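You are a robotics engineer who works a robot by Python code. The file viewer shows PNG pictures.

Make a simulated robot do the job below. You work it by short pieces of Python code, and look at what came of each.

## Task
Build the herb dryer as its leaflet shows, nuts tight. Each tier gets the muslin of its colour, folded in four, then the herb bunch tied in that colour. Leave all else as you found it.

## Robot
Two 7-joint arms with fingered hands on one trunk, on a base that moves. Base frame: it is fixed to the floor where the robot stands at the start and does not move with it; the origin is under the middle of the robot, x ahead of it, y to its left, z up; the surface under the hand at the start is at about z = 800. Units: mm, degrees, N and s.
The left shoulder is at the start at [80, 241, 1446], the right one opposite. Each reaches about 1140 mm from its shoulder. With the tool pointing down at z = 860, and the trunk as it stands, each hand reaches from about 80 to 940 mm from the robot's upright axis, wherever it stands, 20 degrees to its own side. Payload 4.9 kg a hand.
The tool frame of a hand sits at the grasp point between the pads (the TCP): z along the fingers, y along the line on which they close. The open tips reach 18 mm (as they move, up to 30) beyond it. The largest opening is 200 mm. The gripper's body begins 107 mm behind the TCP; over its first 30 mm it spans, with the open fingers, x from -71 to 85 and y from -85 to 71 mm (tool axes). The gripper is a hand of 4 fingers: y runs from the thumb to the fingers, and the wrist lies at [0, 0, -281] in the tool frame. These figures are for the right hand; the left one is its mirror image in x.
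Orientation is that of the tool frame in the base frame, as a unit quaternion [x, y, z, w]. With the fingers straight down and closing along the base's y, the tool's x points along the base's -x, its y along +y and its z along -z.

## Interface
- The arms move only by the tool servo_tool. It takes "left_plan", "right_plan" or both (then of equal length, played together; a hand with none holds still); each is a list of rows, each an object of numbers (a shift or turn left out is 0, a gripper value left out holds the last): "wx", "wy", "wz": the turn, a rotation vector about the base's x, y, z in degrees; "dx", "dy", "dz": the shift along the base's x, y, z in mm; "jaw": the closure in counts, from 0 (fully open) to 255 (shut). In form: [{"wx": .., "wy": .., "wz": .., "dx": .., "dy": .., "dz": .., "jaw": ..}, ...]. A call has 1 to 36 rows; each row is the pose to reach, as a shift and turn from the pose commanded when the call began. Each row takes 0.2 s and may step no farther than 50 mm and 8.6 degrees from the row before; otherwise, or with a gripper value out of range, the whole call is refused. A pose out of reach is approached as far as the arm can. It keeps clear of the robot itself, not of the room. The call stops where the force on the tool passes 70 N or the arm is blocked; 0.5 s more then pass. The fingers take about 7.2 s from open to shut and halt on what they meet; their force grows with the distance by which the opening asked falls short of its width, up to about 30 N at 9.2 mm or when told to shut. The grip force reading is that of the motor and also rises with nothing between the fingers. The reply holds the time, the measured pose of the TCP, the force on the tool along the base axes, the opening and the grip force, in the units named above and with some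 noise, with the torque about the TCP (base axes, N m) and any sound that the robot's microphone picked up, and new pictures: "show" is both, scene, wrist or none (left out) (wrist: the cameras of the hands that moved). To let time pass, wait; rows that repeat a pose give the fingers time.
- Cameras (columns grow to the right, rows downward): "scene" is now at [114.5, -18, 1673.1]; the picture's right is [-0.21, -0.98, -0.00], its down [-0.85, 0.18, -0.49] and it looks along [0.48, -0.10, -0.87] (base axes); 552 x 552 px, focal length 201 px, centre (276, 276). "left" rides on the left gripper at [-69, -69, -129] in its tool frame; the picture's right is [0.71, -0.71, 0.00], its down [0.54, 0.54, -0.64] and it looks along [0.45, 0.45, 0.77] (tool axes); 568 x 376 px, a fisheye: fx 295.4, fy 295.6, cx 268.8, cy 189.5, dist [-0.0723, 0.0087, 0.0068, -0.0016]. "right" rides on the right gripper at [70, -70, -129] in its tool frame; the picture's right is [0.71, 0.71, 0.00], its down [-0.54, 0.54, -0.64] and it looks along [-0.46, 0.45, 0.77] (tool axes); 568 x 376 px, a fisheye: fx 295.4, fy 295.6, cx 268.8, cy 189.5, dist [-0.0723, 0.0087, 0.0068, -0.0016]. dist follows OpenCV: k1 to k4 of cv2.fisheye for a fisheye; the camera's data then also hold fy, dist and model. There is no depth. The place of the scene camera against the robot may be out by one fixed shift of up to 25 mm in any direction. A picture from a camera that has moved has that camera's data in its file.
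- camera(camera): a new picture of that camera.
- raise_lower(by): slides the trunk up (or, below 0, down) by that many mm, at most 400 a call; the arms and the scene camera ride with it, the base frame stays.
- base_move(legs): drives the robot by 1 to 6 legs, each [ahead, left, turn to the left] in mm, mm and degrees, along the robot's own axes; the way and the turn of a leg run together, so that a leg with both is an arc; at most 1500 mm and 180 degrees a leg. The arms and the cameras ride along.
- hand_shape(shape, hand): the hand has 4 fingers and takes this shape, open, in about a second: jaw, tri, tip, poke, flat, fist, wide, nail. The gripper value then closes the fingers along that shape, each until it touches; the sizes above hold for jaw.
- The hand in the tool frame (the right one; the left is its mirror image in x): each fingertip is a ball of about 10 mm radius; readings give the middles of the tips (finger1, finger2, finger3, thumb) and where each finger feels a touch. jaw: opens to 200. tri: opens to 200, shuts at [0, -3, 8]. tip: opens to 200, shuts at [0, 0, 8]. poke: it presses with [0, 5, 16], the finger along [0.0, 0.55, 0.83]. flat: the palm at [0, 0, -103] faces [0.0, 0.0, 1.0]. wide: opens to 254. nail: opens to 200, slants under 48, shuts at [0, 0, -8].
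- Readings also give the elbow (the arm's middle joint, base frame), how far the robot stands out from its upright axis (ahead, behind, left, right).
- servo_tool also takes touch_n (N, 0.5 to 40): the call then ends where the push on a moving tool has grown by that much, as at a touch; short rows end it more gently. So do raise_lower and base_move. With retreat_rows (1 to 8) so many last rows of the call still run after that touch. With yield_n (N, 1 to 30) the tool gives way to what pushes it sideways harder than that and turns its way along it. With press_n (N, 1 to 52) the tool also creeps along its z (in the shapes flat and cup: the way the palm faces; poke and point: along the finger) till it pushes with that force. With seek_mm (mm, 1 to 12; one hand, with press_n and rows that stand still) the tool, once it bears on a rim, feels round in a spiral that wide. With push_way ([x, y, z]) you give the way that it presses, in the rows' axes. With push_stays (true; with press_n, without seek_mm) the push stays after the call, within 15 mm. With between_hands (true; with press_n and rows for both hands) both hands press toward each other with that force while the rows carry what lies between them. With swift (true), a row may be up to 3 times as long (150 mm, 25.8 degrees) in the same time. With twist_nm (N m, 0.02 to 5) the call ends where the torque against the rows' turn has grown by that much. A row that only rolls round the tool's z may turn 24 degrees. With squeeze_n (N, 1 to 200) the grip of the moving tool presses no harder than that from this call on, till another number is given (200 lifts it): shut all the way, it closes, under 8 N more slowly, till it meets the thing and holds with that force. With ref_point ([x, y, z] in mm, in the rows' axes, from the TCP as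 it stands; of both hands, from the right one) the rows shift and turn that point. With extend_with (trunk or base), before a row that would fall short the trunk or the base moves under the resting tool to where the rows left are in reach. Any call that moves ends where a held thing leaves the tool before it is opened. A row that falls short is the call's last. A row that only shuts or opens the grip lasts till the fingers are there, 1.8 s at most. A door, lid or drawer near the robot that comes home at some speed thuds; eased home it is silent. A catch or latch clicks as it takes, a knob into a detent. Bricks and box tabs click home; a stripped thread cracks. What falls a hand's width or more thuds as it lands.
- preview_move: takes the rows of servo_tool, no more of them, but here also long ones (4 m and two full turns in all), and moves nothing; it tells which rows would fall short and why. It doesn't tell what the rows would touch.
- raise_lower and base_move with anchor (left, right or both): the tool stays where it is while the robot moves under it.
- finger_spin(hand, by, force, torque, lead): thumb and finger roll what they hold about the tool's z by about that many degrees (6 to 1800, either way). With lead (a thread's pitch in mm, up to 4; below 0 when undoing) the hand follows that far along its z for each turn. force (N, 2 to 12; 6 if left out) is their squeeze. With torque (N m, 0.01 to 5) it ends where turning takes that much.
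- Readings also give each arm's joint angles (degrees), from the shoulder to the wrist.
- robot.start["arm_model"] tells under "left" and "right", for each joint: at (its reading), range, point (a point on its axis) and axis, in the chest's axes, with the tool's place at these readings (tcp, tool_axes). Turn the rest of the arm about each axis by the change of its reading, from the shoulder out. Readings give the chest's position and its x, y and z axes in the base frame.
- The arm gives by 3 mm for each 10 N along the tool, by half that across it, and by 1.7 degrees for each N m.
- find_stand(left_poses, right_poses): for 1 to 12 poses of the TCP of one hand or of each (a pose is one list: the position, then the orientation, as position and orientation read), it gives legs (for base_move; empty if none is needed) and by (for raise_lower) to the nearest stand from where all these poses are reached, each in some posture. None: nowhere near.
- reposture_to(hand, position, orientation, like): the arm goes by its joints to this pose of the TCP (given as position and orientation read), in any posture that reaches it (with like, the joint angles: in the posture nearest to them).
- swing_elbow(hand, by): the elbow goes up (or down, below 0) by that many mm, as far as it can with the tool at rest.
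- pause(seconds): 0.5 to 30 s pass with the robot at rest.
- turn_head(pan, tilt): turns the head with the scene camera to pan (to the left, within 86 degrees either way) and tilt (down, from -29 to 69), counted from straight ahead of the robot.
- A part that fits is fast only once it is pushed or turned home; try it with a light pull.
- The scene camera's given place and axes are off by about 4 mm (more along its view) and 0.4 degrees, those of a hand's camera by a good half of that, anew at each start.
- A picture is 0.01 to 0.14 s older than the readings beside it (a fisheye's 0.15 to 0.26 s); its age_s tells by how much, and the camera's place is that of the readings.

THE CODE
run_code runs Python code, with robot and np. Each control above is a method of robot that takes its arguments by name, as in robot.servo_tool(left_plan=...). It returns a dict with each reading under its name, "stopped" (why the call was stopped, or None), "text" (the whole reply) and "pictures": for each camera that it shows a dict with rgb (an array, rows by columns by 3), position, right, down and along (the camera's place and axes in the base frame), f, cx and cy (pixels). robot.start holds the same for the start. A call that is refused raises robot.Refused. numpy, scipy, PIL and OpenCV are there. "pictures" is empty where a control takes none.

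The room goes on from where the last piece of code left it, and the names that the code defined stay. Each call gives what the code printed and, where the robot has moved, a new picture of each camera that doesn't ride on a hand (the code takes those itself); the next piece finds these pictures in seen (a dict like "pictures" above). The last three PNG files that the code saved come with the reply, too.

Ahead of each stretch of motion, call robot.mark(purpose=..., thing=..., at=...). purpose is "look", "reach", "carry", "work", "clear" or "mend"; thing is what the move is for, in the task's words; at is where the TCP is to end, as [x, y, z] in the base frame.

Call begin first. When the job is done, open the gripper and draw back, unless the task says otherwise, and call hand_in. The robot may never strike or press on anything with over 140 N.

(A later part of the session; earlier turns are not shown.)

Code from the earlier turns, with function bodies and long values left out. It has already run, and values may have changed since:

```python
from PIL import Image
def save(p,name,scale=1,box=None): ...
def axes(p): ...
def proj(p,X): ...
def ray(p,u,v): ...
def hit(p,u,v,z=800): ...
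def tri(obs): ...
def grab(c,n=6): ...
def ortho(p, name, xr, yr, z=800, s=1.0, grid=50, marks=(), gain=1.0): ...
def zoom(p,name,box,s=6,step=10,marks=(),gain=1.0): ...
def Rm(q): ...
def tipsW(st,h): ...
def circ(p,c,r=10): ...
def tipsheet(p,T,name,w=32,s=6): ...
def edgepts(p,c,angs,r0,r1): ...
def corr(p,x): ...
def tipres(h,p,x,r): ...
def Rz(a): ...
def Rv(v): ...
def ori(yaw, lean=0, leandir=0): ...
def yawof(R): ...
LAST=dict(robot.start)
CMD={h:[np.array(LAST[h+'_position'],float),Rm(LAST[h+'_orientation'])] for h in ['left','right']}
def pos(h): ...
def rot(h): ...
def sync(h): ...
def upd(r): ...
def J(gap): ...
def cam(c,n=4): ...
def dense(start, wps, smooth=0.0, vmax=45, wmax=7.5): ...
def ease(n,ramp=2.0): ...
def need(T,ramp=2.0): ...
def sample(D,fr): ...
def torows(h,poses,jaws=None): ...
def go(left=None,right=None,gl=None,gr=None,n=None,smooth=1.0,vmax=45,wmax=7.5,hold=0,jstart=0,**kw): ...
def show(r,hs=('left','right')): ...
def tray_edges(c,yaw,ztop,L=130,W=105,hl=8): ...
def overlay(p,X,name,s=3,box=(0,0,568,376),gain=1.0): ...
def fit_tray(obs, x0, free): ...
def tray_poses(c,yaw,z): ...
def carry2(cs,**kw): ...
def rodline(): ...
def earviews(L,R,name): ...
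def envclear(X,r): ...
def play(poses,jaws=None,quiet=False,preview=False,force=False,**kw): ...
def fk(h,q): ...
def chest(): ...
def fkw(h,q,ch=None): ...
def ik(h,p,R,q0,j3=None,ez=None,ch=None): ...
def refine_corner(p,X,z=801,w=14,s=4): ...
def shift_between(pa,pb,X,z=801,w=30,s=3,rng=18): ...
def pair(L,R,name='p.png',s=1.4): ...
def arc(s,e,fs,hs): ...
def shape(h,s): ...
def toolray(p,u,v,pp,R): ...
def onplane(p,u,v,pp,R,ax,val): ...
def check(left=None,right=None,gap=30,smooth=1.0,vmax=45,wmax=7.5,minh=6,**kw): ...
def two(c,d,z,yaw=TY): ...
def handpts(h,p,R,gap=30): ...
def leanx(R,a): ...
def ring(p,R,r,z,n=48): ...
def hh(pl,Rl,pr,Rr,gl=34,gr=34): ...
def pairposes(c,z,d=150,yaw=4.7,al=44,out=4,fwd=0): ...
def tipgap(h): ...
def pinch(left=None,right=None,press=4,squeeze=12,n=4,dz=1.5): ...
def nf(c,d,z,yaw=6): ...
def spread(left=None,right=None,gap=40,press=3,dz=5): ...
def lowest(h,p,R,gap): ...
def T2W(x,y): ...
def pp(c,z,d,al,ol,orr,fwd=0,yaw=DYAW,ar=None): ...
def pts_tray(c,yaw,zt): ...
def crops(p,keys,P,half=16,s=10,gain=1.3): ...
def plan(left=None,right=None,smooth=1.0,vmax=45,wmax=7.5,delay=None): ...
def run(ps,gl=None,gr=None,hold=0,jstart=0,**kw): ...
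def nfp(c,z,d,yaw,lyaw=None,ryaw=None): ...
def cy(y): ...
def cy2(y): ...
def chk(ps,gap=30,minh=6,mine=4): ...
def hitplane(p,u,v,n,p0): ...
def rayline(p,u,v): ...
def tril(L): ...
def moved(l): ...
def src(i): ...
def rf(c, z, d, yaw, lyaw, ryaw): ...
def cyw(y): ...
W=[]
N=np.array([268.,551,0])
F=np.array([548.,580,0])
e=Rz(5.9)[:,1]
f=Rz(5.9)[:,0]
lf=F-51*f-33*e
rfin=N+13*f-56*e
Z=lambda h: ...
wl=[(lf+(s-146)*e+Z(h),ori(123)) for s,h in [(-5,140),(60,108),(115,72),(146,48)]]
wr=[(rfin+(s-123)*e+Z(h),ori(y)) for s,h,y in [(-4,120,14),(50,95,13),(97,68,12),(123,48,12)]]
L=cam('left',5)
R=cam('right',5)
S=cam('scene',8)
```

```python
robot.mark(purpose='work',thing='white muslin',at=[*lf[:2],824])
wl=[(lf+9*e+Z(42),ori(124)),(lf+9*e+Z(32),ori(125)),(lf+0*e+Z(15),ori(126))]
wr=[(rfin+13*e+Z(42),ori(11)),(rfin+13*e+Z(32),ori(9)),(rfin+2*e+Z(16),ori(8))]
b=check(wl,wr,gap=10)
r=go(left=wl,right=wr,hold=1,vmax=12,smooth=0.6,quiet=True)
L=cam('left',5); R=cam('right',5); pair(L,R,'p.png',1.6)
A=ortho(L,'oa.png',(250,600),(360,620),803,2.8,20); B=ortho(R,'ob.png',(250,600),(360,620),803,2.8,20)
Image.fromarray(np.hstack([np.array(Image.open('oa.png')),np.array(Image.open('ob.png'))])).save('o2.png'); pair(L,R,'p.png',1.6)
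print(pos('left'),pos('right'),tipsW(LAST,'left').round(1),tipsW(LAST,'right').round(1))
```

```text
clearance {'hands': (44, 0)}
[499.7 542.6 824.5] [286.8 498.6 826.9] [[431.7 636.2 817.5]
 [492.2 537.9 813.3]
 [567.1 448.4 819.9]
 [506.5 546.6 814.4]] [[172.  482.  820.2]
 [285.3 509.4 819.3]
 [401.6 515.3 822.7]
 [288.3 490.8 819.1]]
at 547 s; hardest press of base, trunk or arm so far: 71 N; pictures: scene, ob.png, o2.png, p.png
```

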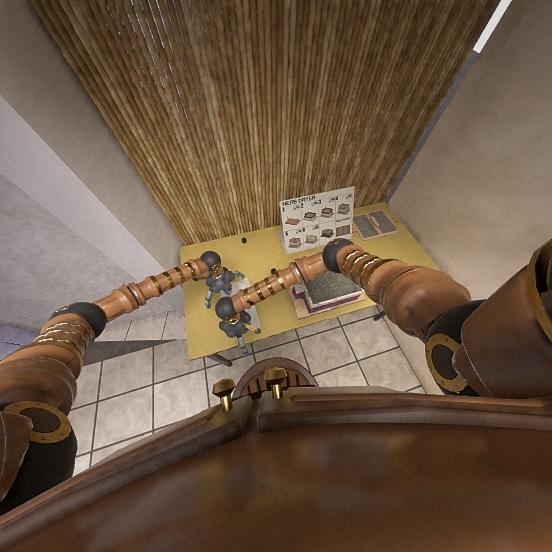

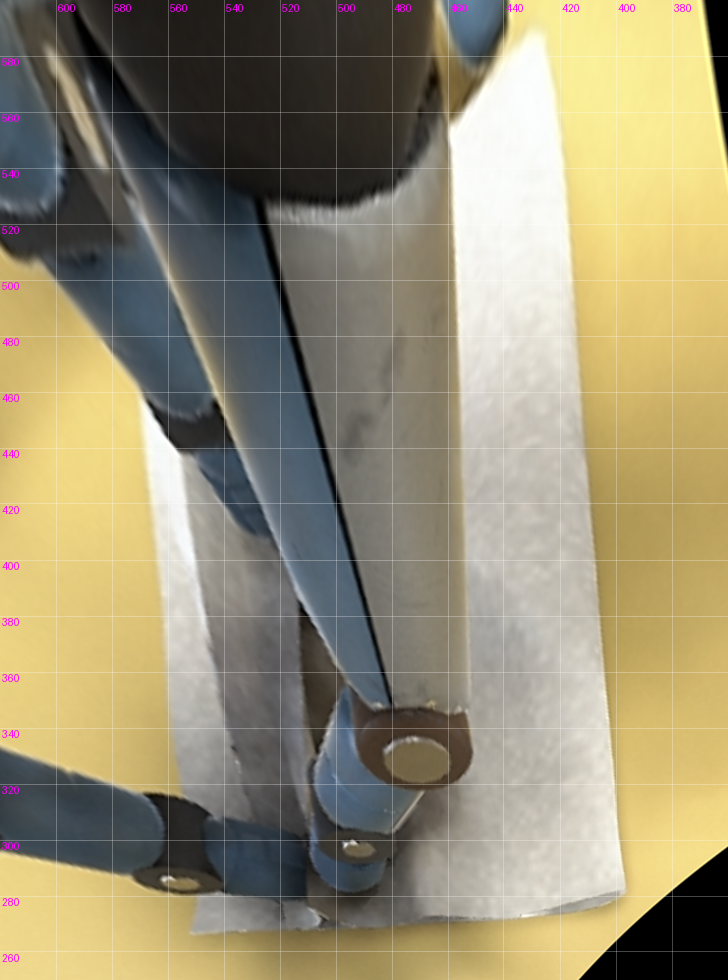

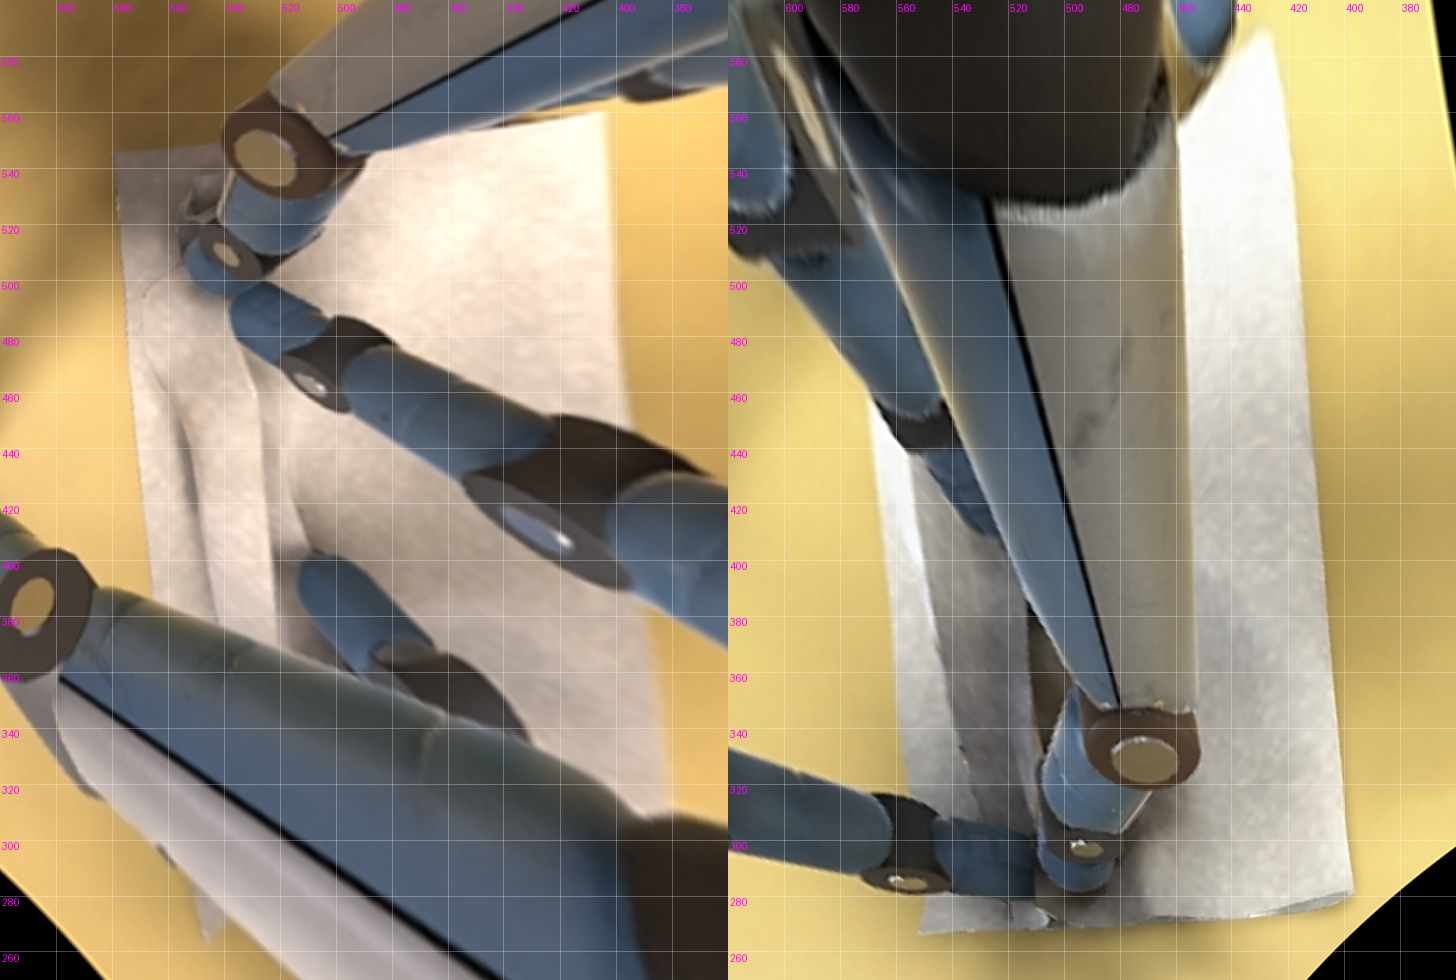

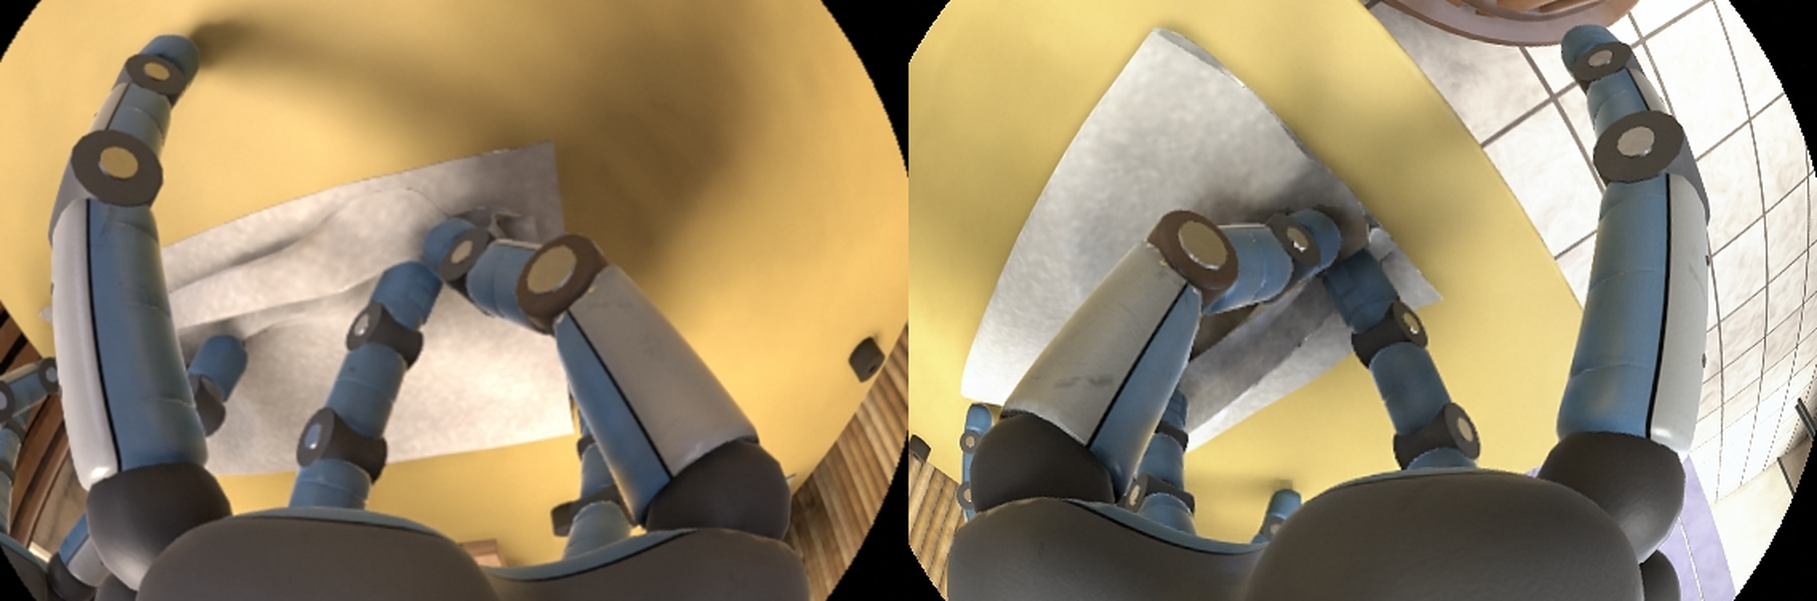

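```python
robot.mark(purpose='clear',thing='white muslin',at=[514,552,822])
az=lambda a: np.array([np.cos(np.radians(a)),np.sin(np.radians(a)),0])
sync('left'); sync('right')
r=spread(left=17*az(38),right=15*az(98),gap=35,press=3,dz=2.5)
print(tipsW(LAST,'left').round(1),tipsW(LAST,'right').round(1))
L=cam('left',5); R=cam('right',5)
A=ortho(L,'oa.png',(250,600),(360,620),803,2.8,20,gain=1.2); B=ortho(R,'ob.png',(250,600),(360,620),803,2.8,20)
Image.fromarray(np.hstack([np.array(Image.open('oa.png')),np.array(Image.open('ob.png'))])).save('o2.png'); pair(L,R,'p.png',1.6)
```

```text
pressed [(823.6, 5.7), (824.8, 1.0)]
t 549.0 stopped: None base [-95.8, 388.6, -0.4] chest z 1552.7
  left [513.6, 553.1, 820.6] yaw 125.7 z [ 0.007 -0.004 -1.   ] F [-1.3, 1.2, -0.1] gap 33.8 gf 4.7 elb [259.0, 843.0, 1266.0] J [44, 52, -110, 84, -129, 70, 90]
  right [284.3, 513.6, 822.9] yaw 8.4 z [-0.     0.004 -1.   ] F [2.3, -0.8, -1.1] gap 35.9 gf 0.1 elb [317.0, 126.0, 1254.0] J [10, 50, -116, 94, 46, -73, 2]
[[432.6 664.4 826.6]
 [499.9 543.6 818. ]
 [594.8 440.8 827.6]
 [528.7 564.  816.7]] [[142.5 492.8 833.5]
 [280.5 541.3 814.1]
 [426.5 533.8 833.6]
 [287.9 485.7 814.7]]
at 549 s; hardest press of base, trunk or arm so far: 71 N; pictures: scene, ob.png, o2.png, p.png
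```

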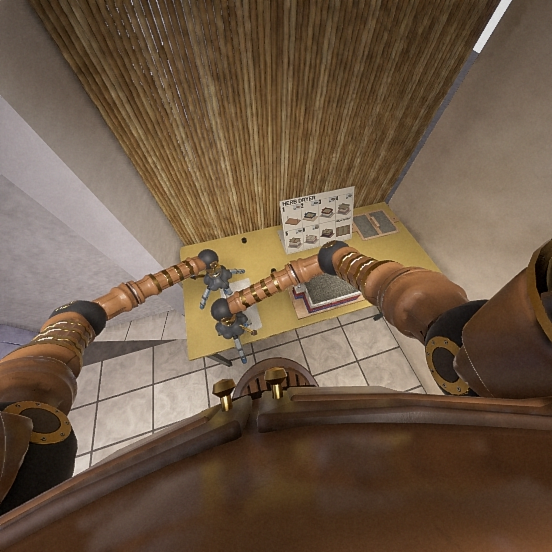

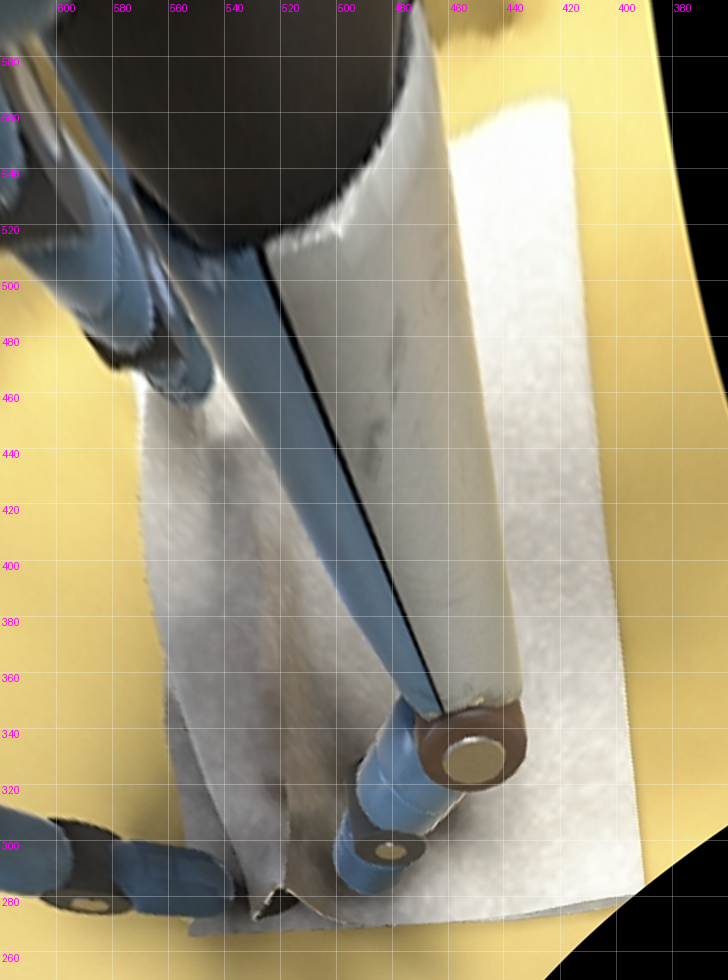

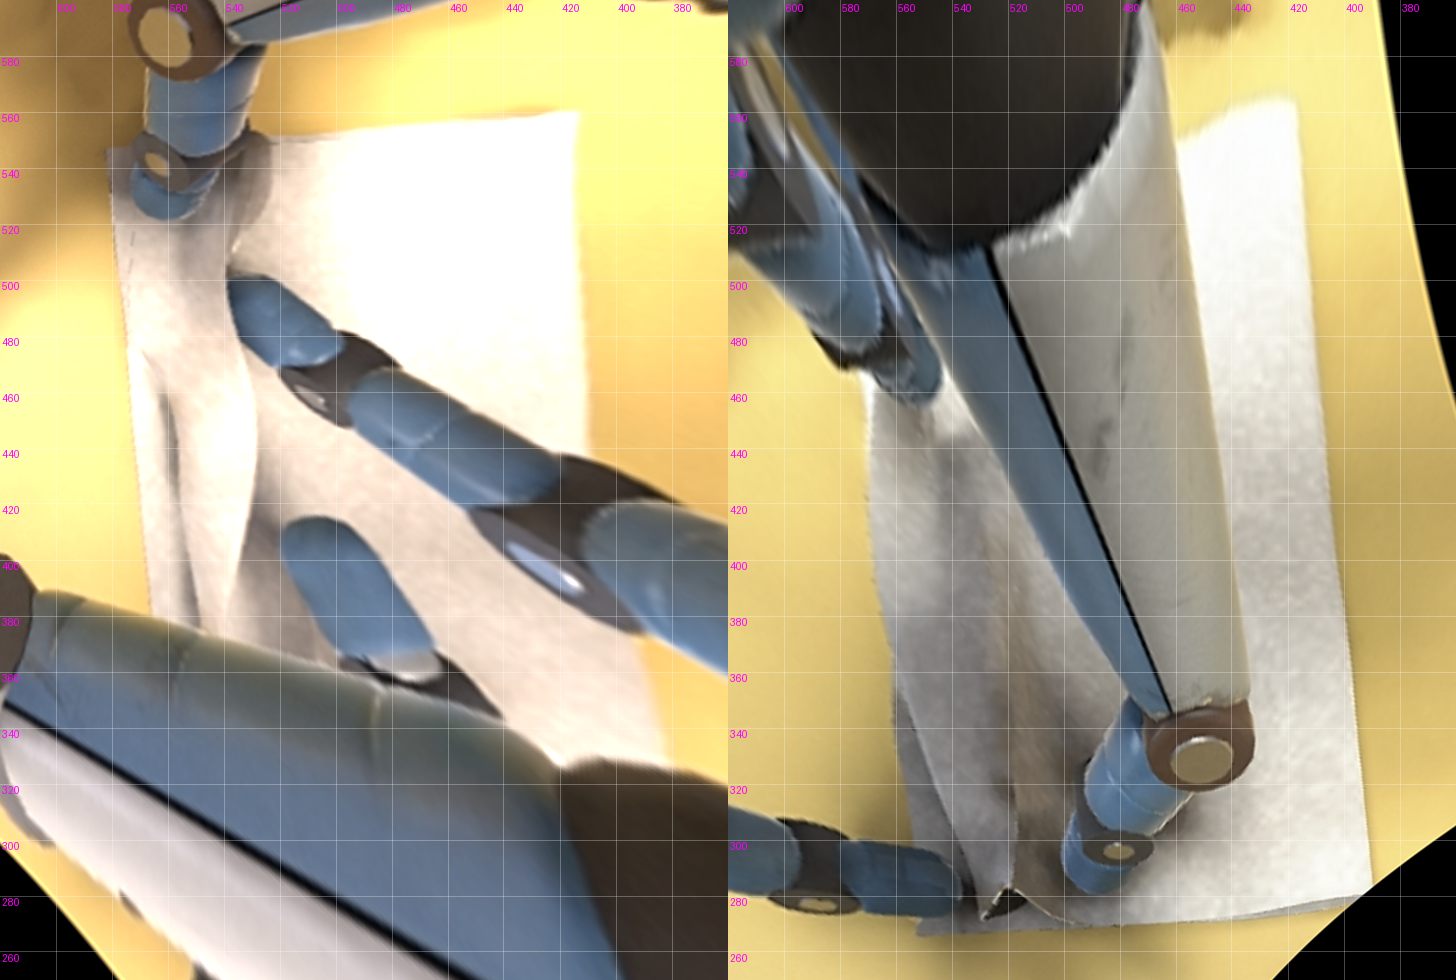

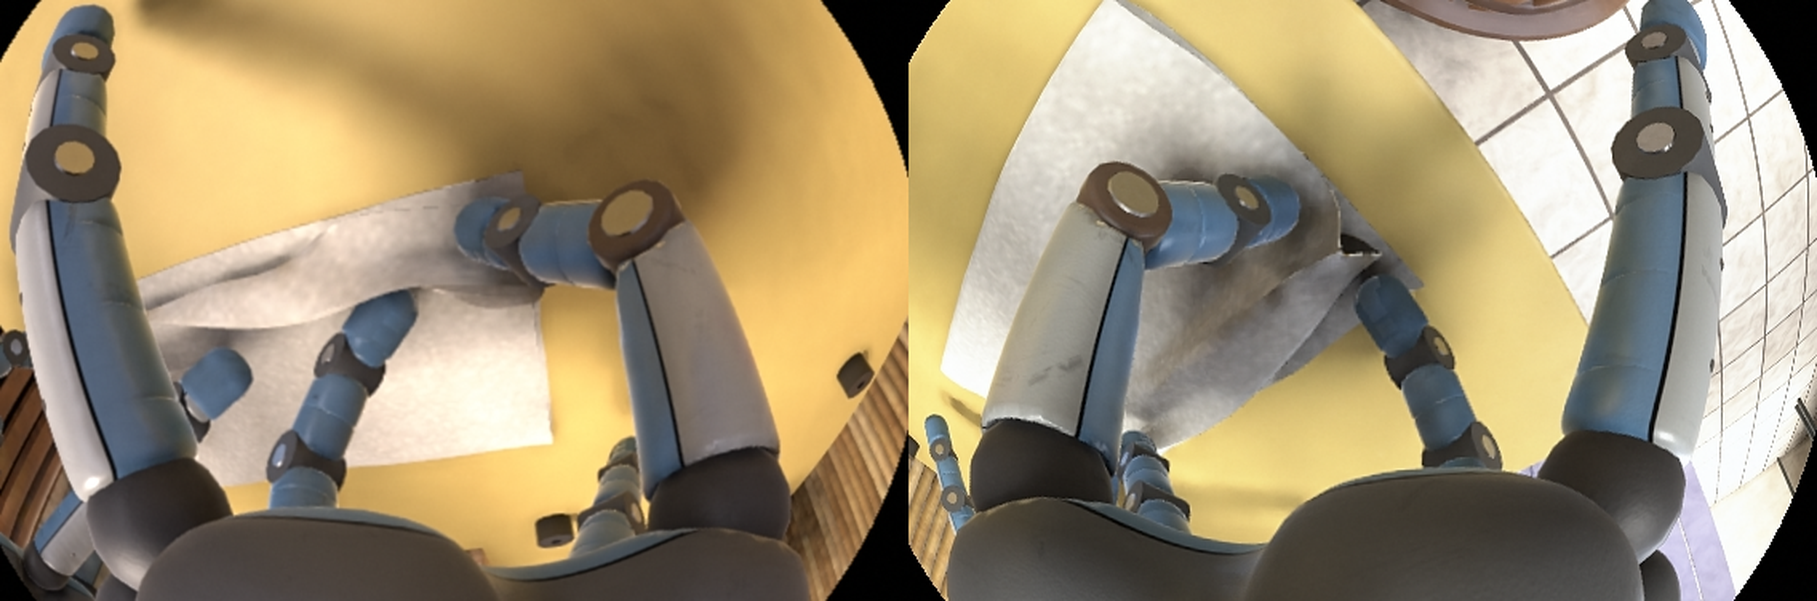

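```python
sync('left'); sync('right')
robot.mark(purpose='clear',thing='white muslin',at=[*(CMD['left'][0]+[-20,10,70]).round()])
wl=[(CMD['left'][0]+[0,0,30],None),(CMD['left'][0]+[-5,25,85],ori(108))]
wr=[(CMD['right'][0]+[0,0,22],None),(CMD['right'][0]+[-4,-6,45],ori(14))]
ps=plan(wl,wr,smooth=0.6,vmax=30); chk(ps,gap=36)
r=run(ps,hold=1)
L=cam('left',6); R=cam('right',6)
A=ortho(L,'oa.png',(250,600),(360,620),803,2.8,20,gain=1.0); B=ortho(R,'ob.png',(250,600),(360,620),803,2.8,20)
Image.fromarray(np.hstack([np.array(Image.open('oa.png')),np.array(Image.open('ob.png'))])).save('o2.png'); pair(L,R,'p.png',1.6)
```

```text
5 rows, clearance {'hands': (24, 1.0), 'Ltable': (2, 0.0), 'Rtable': (4, 0.0)}
t 550.0 stopped: stopped in row 3 (left hand): the held thing left the tool; the commanded pose is now the measured one base [-95.8, 388.6, -0.4] chest z 1552.6
  left [511.6, 561.8, 867.1] yaw 120.1 z [ 0.006  0.003 -1.   ] F [-1.7, 0.3, -1.7] gap 34.0 gf 0.0 elb [265.0, 866.0, 1291.0] J [46, 56, -111, 91, -127, 74, 87]
  right [280.2, 507.8, 867.7] yaw 13.7 z [-0.002 -0.    -1.   ] F [1.9, -0.4, -1.3] gap 35.9 gf 0.1 elb [333.0, 114.0, 1274.0] J [12, 54, -116, 101, 48, -76, -1]
   > stopped in row 3 (left hand): the held thing left the tool; the commanded pose is now the measured one
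Traceback (most recent call last):
  File "code190", line 6, in <module>
    r=run(ps,hold=1)
  File "code125", line 30, in run
    return play(ps,jaws,**kw)
  File "code23", line 31, in play
    if short or (r['stopped'] and not (kw.get('touch_n') or kw.get('twist_nm') or kw.get('seek_mm'))): raise RuntimeError('move ended early')
                                                                                                       ^^^^^^^^^^^^^^^^^^^^^^^^^^^^^^^^^^^^^^
RuntimeError: move ended early
at 550 s; hardest press of base, trunk or arm so far: 71 N; pictures: scene
```

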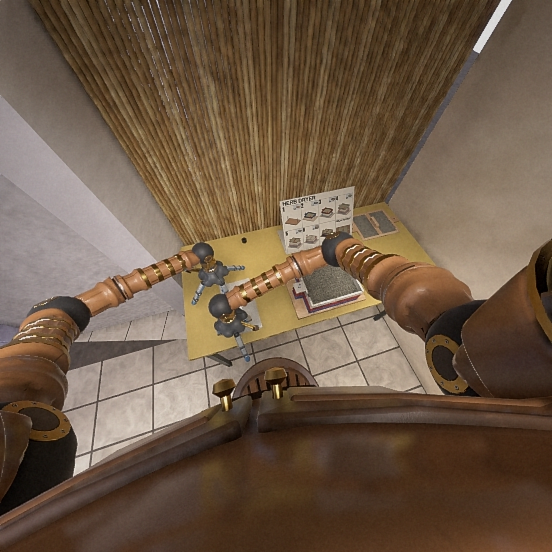

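```python
L=cam('left',6); R=cam('right',6)
A=ortho(L,'oa.png',(250,600),(360,620),803,2.8,20,gain=1.0); B=ortho(R,'ob.png',(250,600),(360,620),803,2.8,20)
Image.fromarray(np.hstack([np.array(Image.open('oa.png')),np.array(Image.open('ob.png'))])).save('o2.png'); pair(L,R,'p.png',1.6)
```

```text
at 550 s; hardest press of base, trunk or arm so far: 71 N; pictures: ob.png, o2.png, p.png
```

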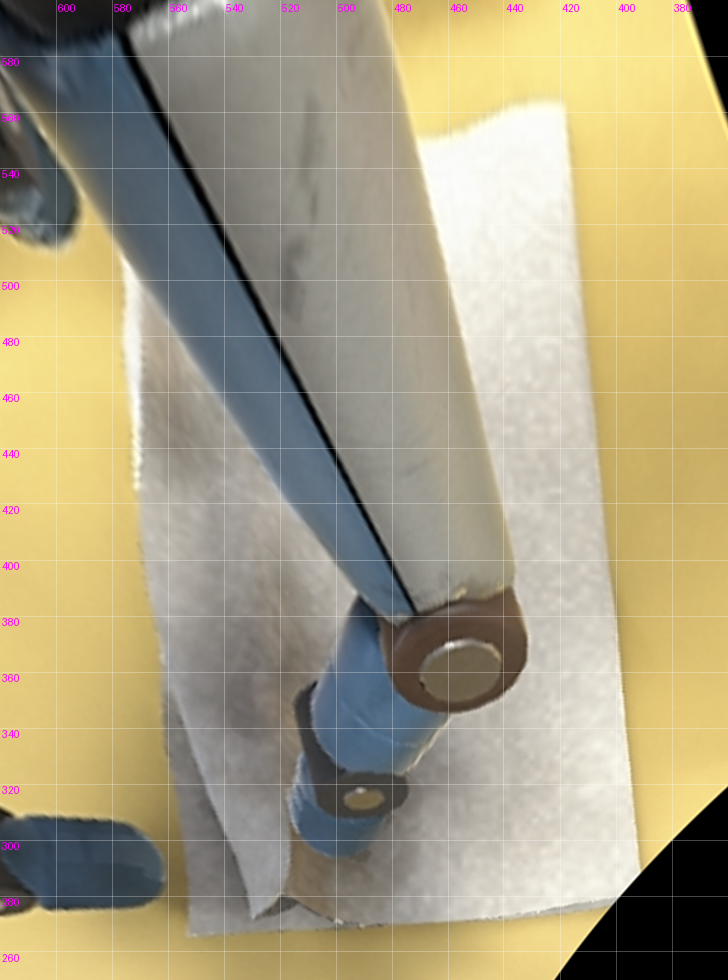

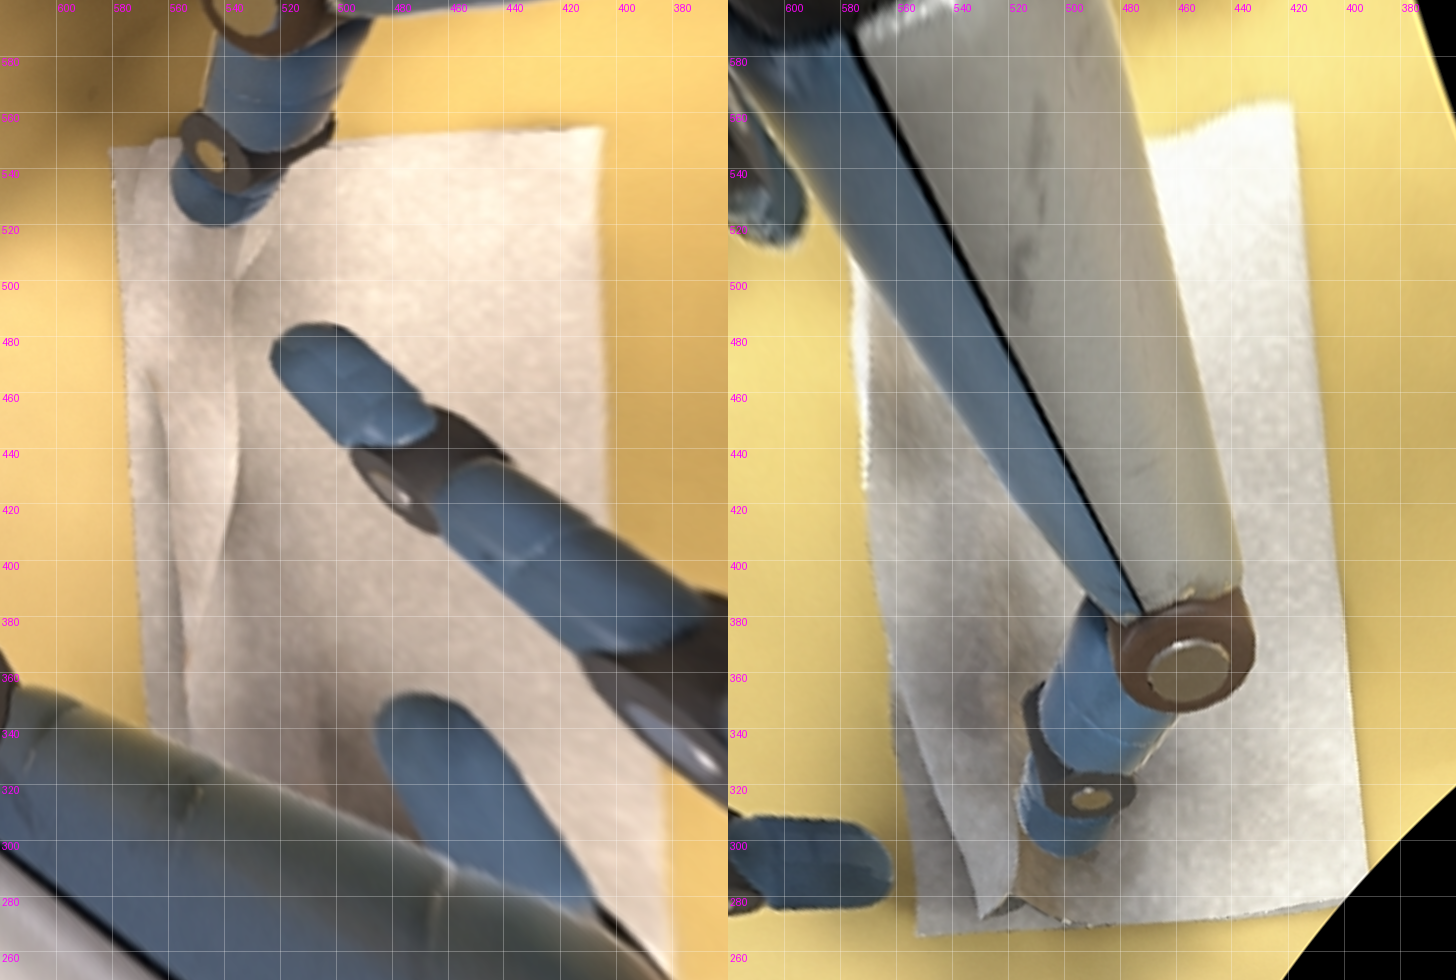

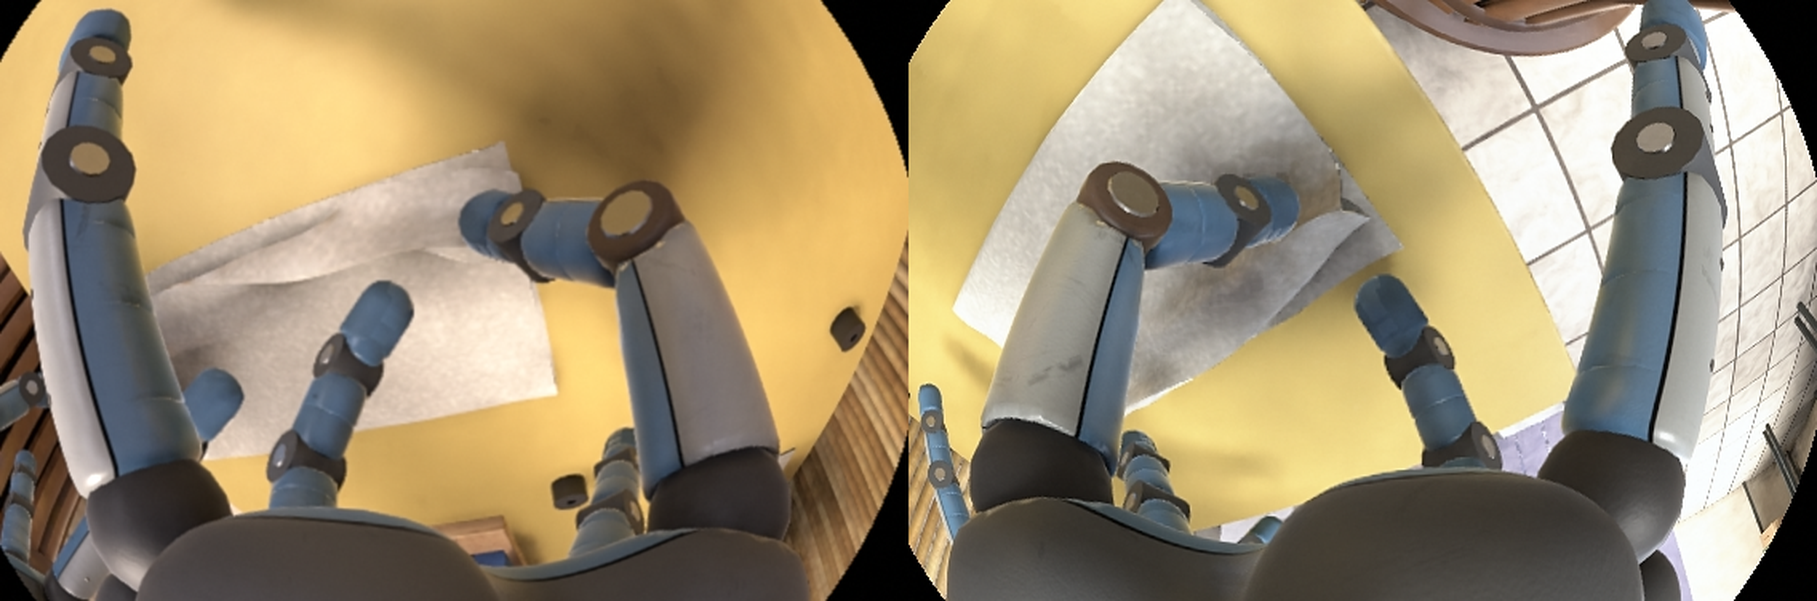

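```python
robot.mark(purpose='work',thing='white muslin',at=[288,517,826])
Rt=ori(10,7,-80)
tip=Rt@np.array([0,28,8.]); print(tip)
def tcp_for(t): return np.array(t,float)-tip
wr=[(tcp_for([284,515,838]),Rt),(tcp_for([284,519,826]),Rt),(tcp_for([283,526,817.5]),Rt)]
ps=plan(None,wr,smooth=0.5,vmax=14); chk(ps,gap=36)
r=run(ps,quiet=True)
r=go(right=[(CMD['right'][0]+[0,1,-2.5],None)],n=3,press_n=3,quiet=True); print(tipsW(LAST,'right').round(1),LAST['right_ft_force'])
r=go(right=[(CMD['right'][0]+[-2,18,0],None)],n=5,hold=1,press_n=3)
R=cam('right',6)
ortho(R,'o2.png',(250,450),(420,600),803,5,20,marks=[tuple(t) for t in tipsW(LAST,'right')[[1,3]]])
```

```text
[ -4.65660814  26.40893708 -11.35271083]
6 rows, clearance {'hands': (26, 1.3), 'Rtable': (7, 6.0)}
[[146.2 476.1 833.5]
 [283.  525.6 812.5]
 [428.9 525.2 834.1]
 [292.1 471.1 818.6]] [0.4, 0.6, 0.5]
t 554.4 stopped: None base [-95.8, 388.6, -0.4] chest z 1552.8
  right [286.3, 517.2, 822.0] yaw 10.0 z [ 0.022 -0.116 -0.993] F [1.2, -2.7, 4.5] gap 35.8 gf 0.0 elb [319.0, 165.0, 1255.0] J [4, 50, -113, 90, 48, -79, 1]
at 554 s; hardest press of base, trunk or arm so far: 71 N; pictures: scene, o2.png
```

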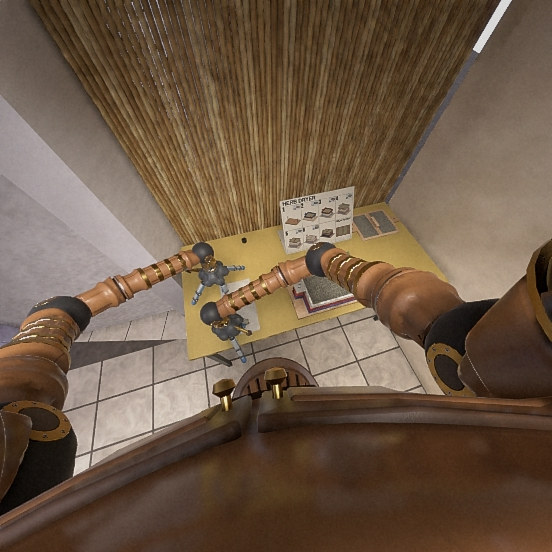

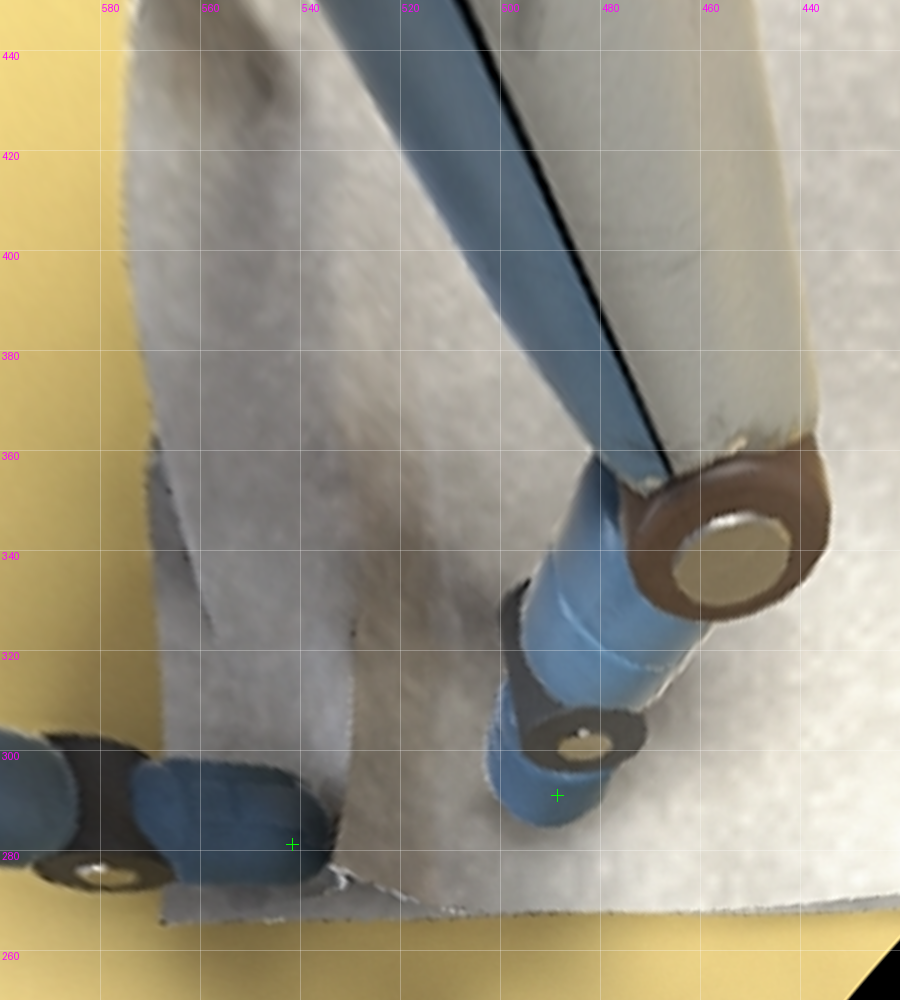

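```python
sync('right'); t0=tipsW(LAST,'right')[1].copy(); print(t0)
R2=ori(10,0,0); tp=R2@np.array([0,28,8.])
r=go(right=[(t0-tp,R2)],n=3,press_n=4,quiet=True); print(tipsW(LAST,'right').round(1),LAST['right_ft_force'])
r=go(right=[(CMD['right'][0]+10*az(100),None)],gr=58,n=5,hold=2,press_n=4)
print(tipsW(LAST,'right').round(1))
R=cam('right',6)
ortho(R,'o2.png',(250,450),(420,600),803,5,20,marks=[tuple(t) for t in tipsW(LAST,'right')[[1,3]]])
```

```text
[281.11684919 541.48170294 812.19062437]
[[144.4 490.4 832.1]
 [281.7 545.1 812.9]
 [427.2 538.8 832.2]
 [289.9 487.  813.3]] [0.1, -0.9, 3.2]
t 557.4 stopped: None base [-95.9, 388.6, -0.4] chest z 1552.9
  right [283.8, 524.9, 818.5] yaw 10.0 z [-0.002 -0.002 -1.   ] F [-0.5, 0.7, 10.1] gap 57.4 gf 0.1 elb [312.0, 138.0, 1248.0] J [8, 49, -114, 92, 46, -73, -1]
[[139.  499.4 831.6]
 [277.7 558.7 812.9]
 [426.3 550.6 831.3]
 [290.1 490.3 811.9]]
at 557 s; hardest press of base, trunk or arm so far: 71 N; pictures: scene, o2.png
```

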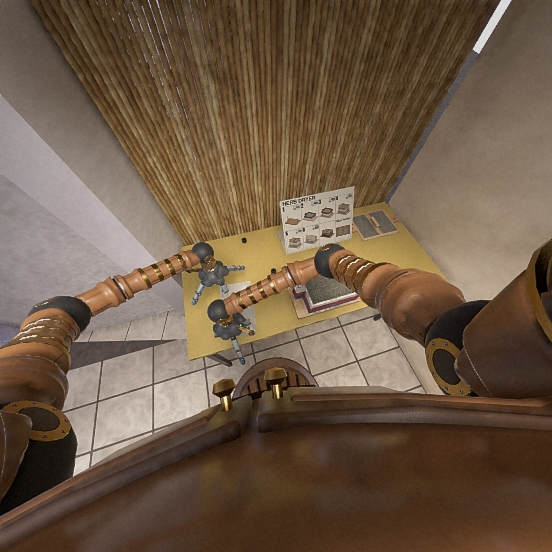

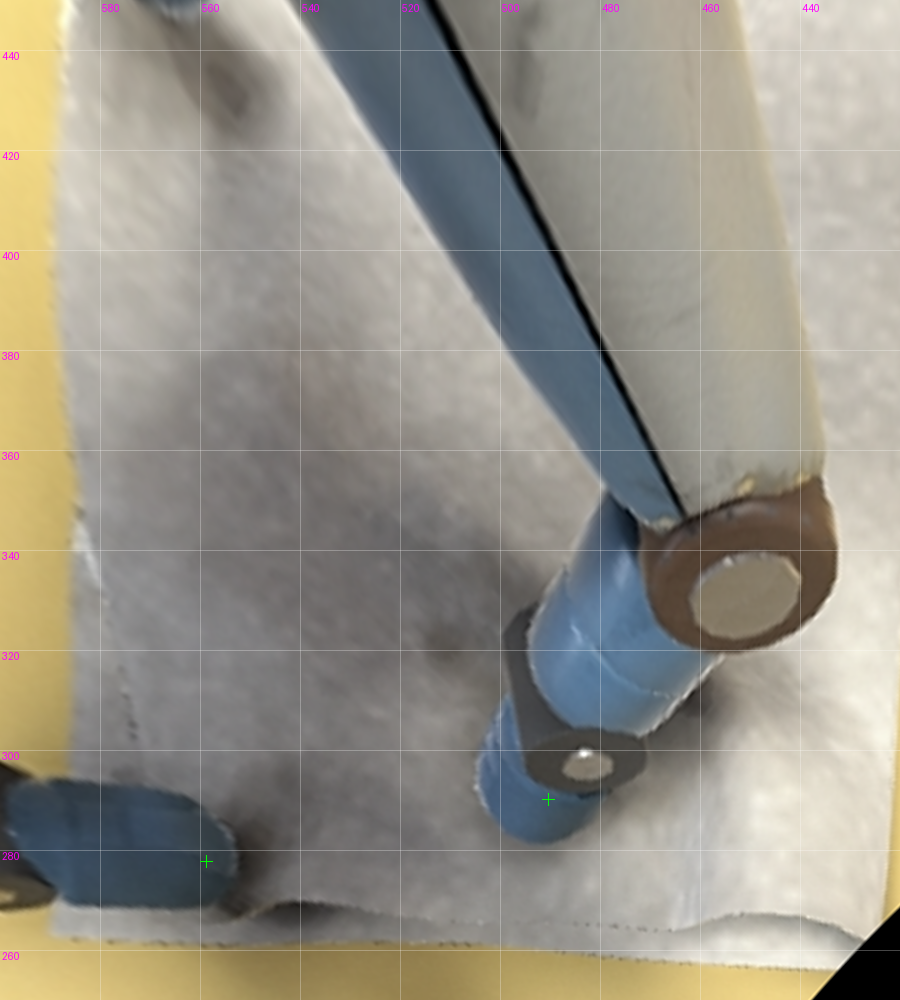

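```python
robot.mark(purpose='reach',thing='white muslin',at=[410,610,915])
sync('left'); sync('right')
wr=[(CMD['right'][0]+[0,0,40],None),(np.array([330,430,950.]),ori(30)),(np.array([450,325,1015.]),ori(52))]
wl=[(np.array([480,610,905.]),ori(100)),(np.array([415,625,925.]),ori(78))]
ps=plan(wl,wr,smooth=0.8,delay={'left':4}); chk(ps,gap={'left':44,'right':58})
r=run(ps,gl=44,gr=44,jstart=3,hold=1)
S=cam('scene',8)
L=cam('left',5); R=cam('right',5)
ortho(L,'oa.png',(230,600),(370,630),803,2.8,20,gain=1.0); ortho(R,'ob.png',(230,600),(370,630),803,2.8,20)
Image.fromarray(np.hstack([np.array(Image.open('oa.png')),np.array(Image.open('ob.png'))])).save('o2.png')
ortho(S,'o1.png',(230,600),(370,630),803,2.8,20); pair(L,R,'p.png',1.6)
```

```text
12 rows, clearance {'hands': (-7, 3.3), 'Rtable': (0, 0.0)}
Traceback (most recent call last):
  File "code194", line 5, in <module>
    ps=plan(wl,wr,smooth=0.8,delay={'left':4}); chk(ps,gap={'left':44,'right':58})
                                                ~~~^^^^^^^^^^^^^^^^^^^^^^^^^^^^^^^
  File "code148", line 4, in chk
    b=_chk0(ps,gap,minh)
  File "code125", line 25, in chk
    if best['hands'][0]<minh: raise RuntimeError('hands too close')
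                              ^^^^^^^^^^^^^^^^^^^^^^^^^^^^^^^^^^^^^
RuntimeError: hands too close
at 557 s; hardest press of base, trunk or arm so far: 71 N; pictures: none, as the robot has not moved
```

```python
wr=[(CMD['right'][0]+[-2,-2,22],None),(np.array([285,480,885.]),ori(10)),(np.array([330,390,965.]),ori(25)),(np.array([450,315,1015.]),ori(52))]
wl=[(np.array([525,610,895.]),ori(112)),(np.array([490,650,925.]),ori(95)),(np.array([415,628,925.]),ori(78))]
ps=plan(wl,wr,smooth=0.7,vmax=36); chk(ps,gap={'left':40,'right':58})
r=run(ps,gl=44,gr=44,jstart=3,hold=1)
S=cam('scene',8)
L=cam('left',5); R=cam('right',5)
ortho(L,'oa.png',(230,600),(370,630),803,2.8,20,gain=1.0); ortho(R,'ob.png',(230,600),(370,630),803,2.8,20)
Image.fromarray(np.hstack([np.array(Image.open('oa.png')),np.array(Image.open('ob.png'))])).save('o2.png')
ortho(S,'o1.png',(230,600),(370,630),803,2.8,20); pair(L,R,'p.png',1.6)
```

```text
12 rows, clearance {'hands': (10, 5.7), 'Rtable': (0, 0.0)}
t 561.1 stopped: None base [-95.8, 388.6, -0.4] chest z 1552.2
  left [415.5, 628.3, 925.5] yaw 77.9 z [-0.    -0.003 -1.   ] F [-1.1, 1.8, 0.5] gap 42.9 gf 0.1 elb [228.0, 963.0, 1371.0] J [59, 69, -124, 113, -124, 70, 55]
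  right [450.4, 314.2, 1011.1] yaw 52.1 z [ 0.005  0.003 -1.   ] F [-0.4, 0.4, -1.2] gap 44.0 gf 0.0 elb [367.0, -62.0, 1456.0] J [34, 80, -118, 112, 69, -69, -58]
at 561 s; hardest press of base, trunk or arm so far: 71 N; pictures: scene, o2.png, o1.png, p.png
```

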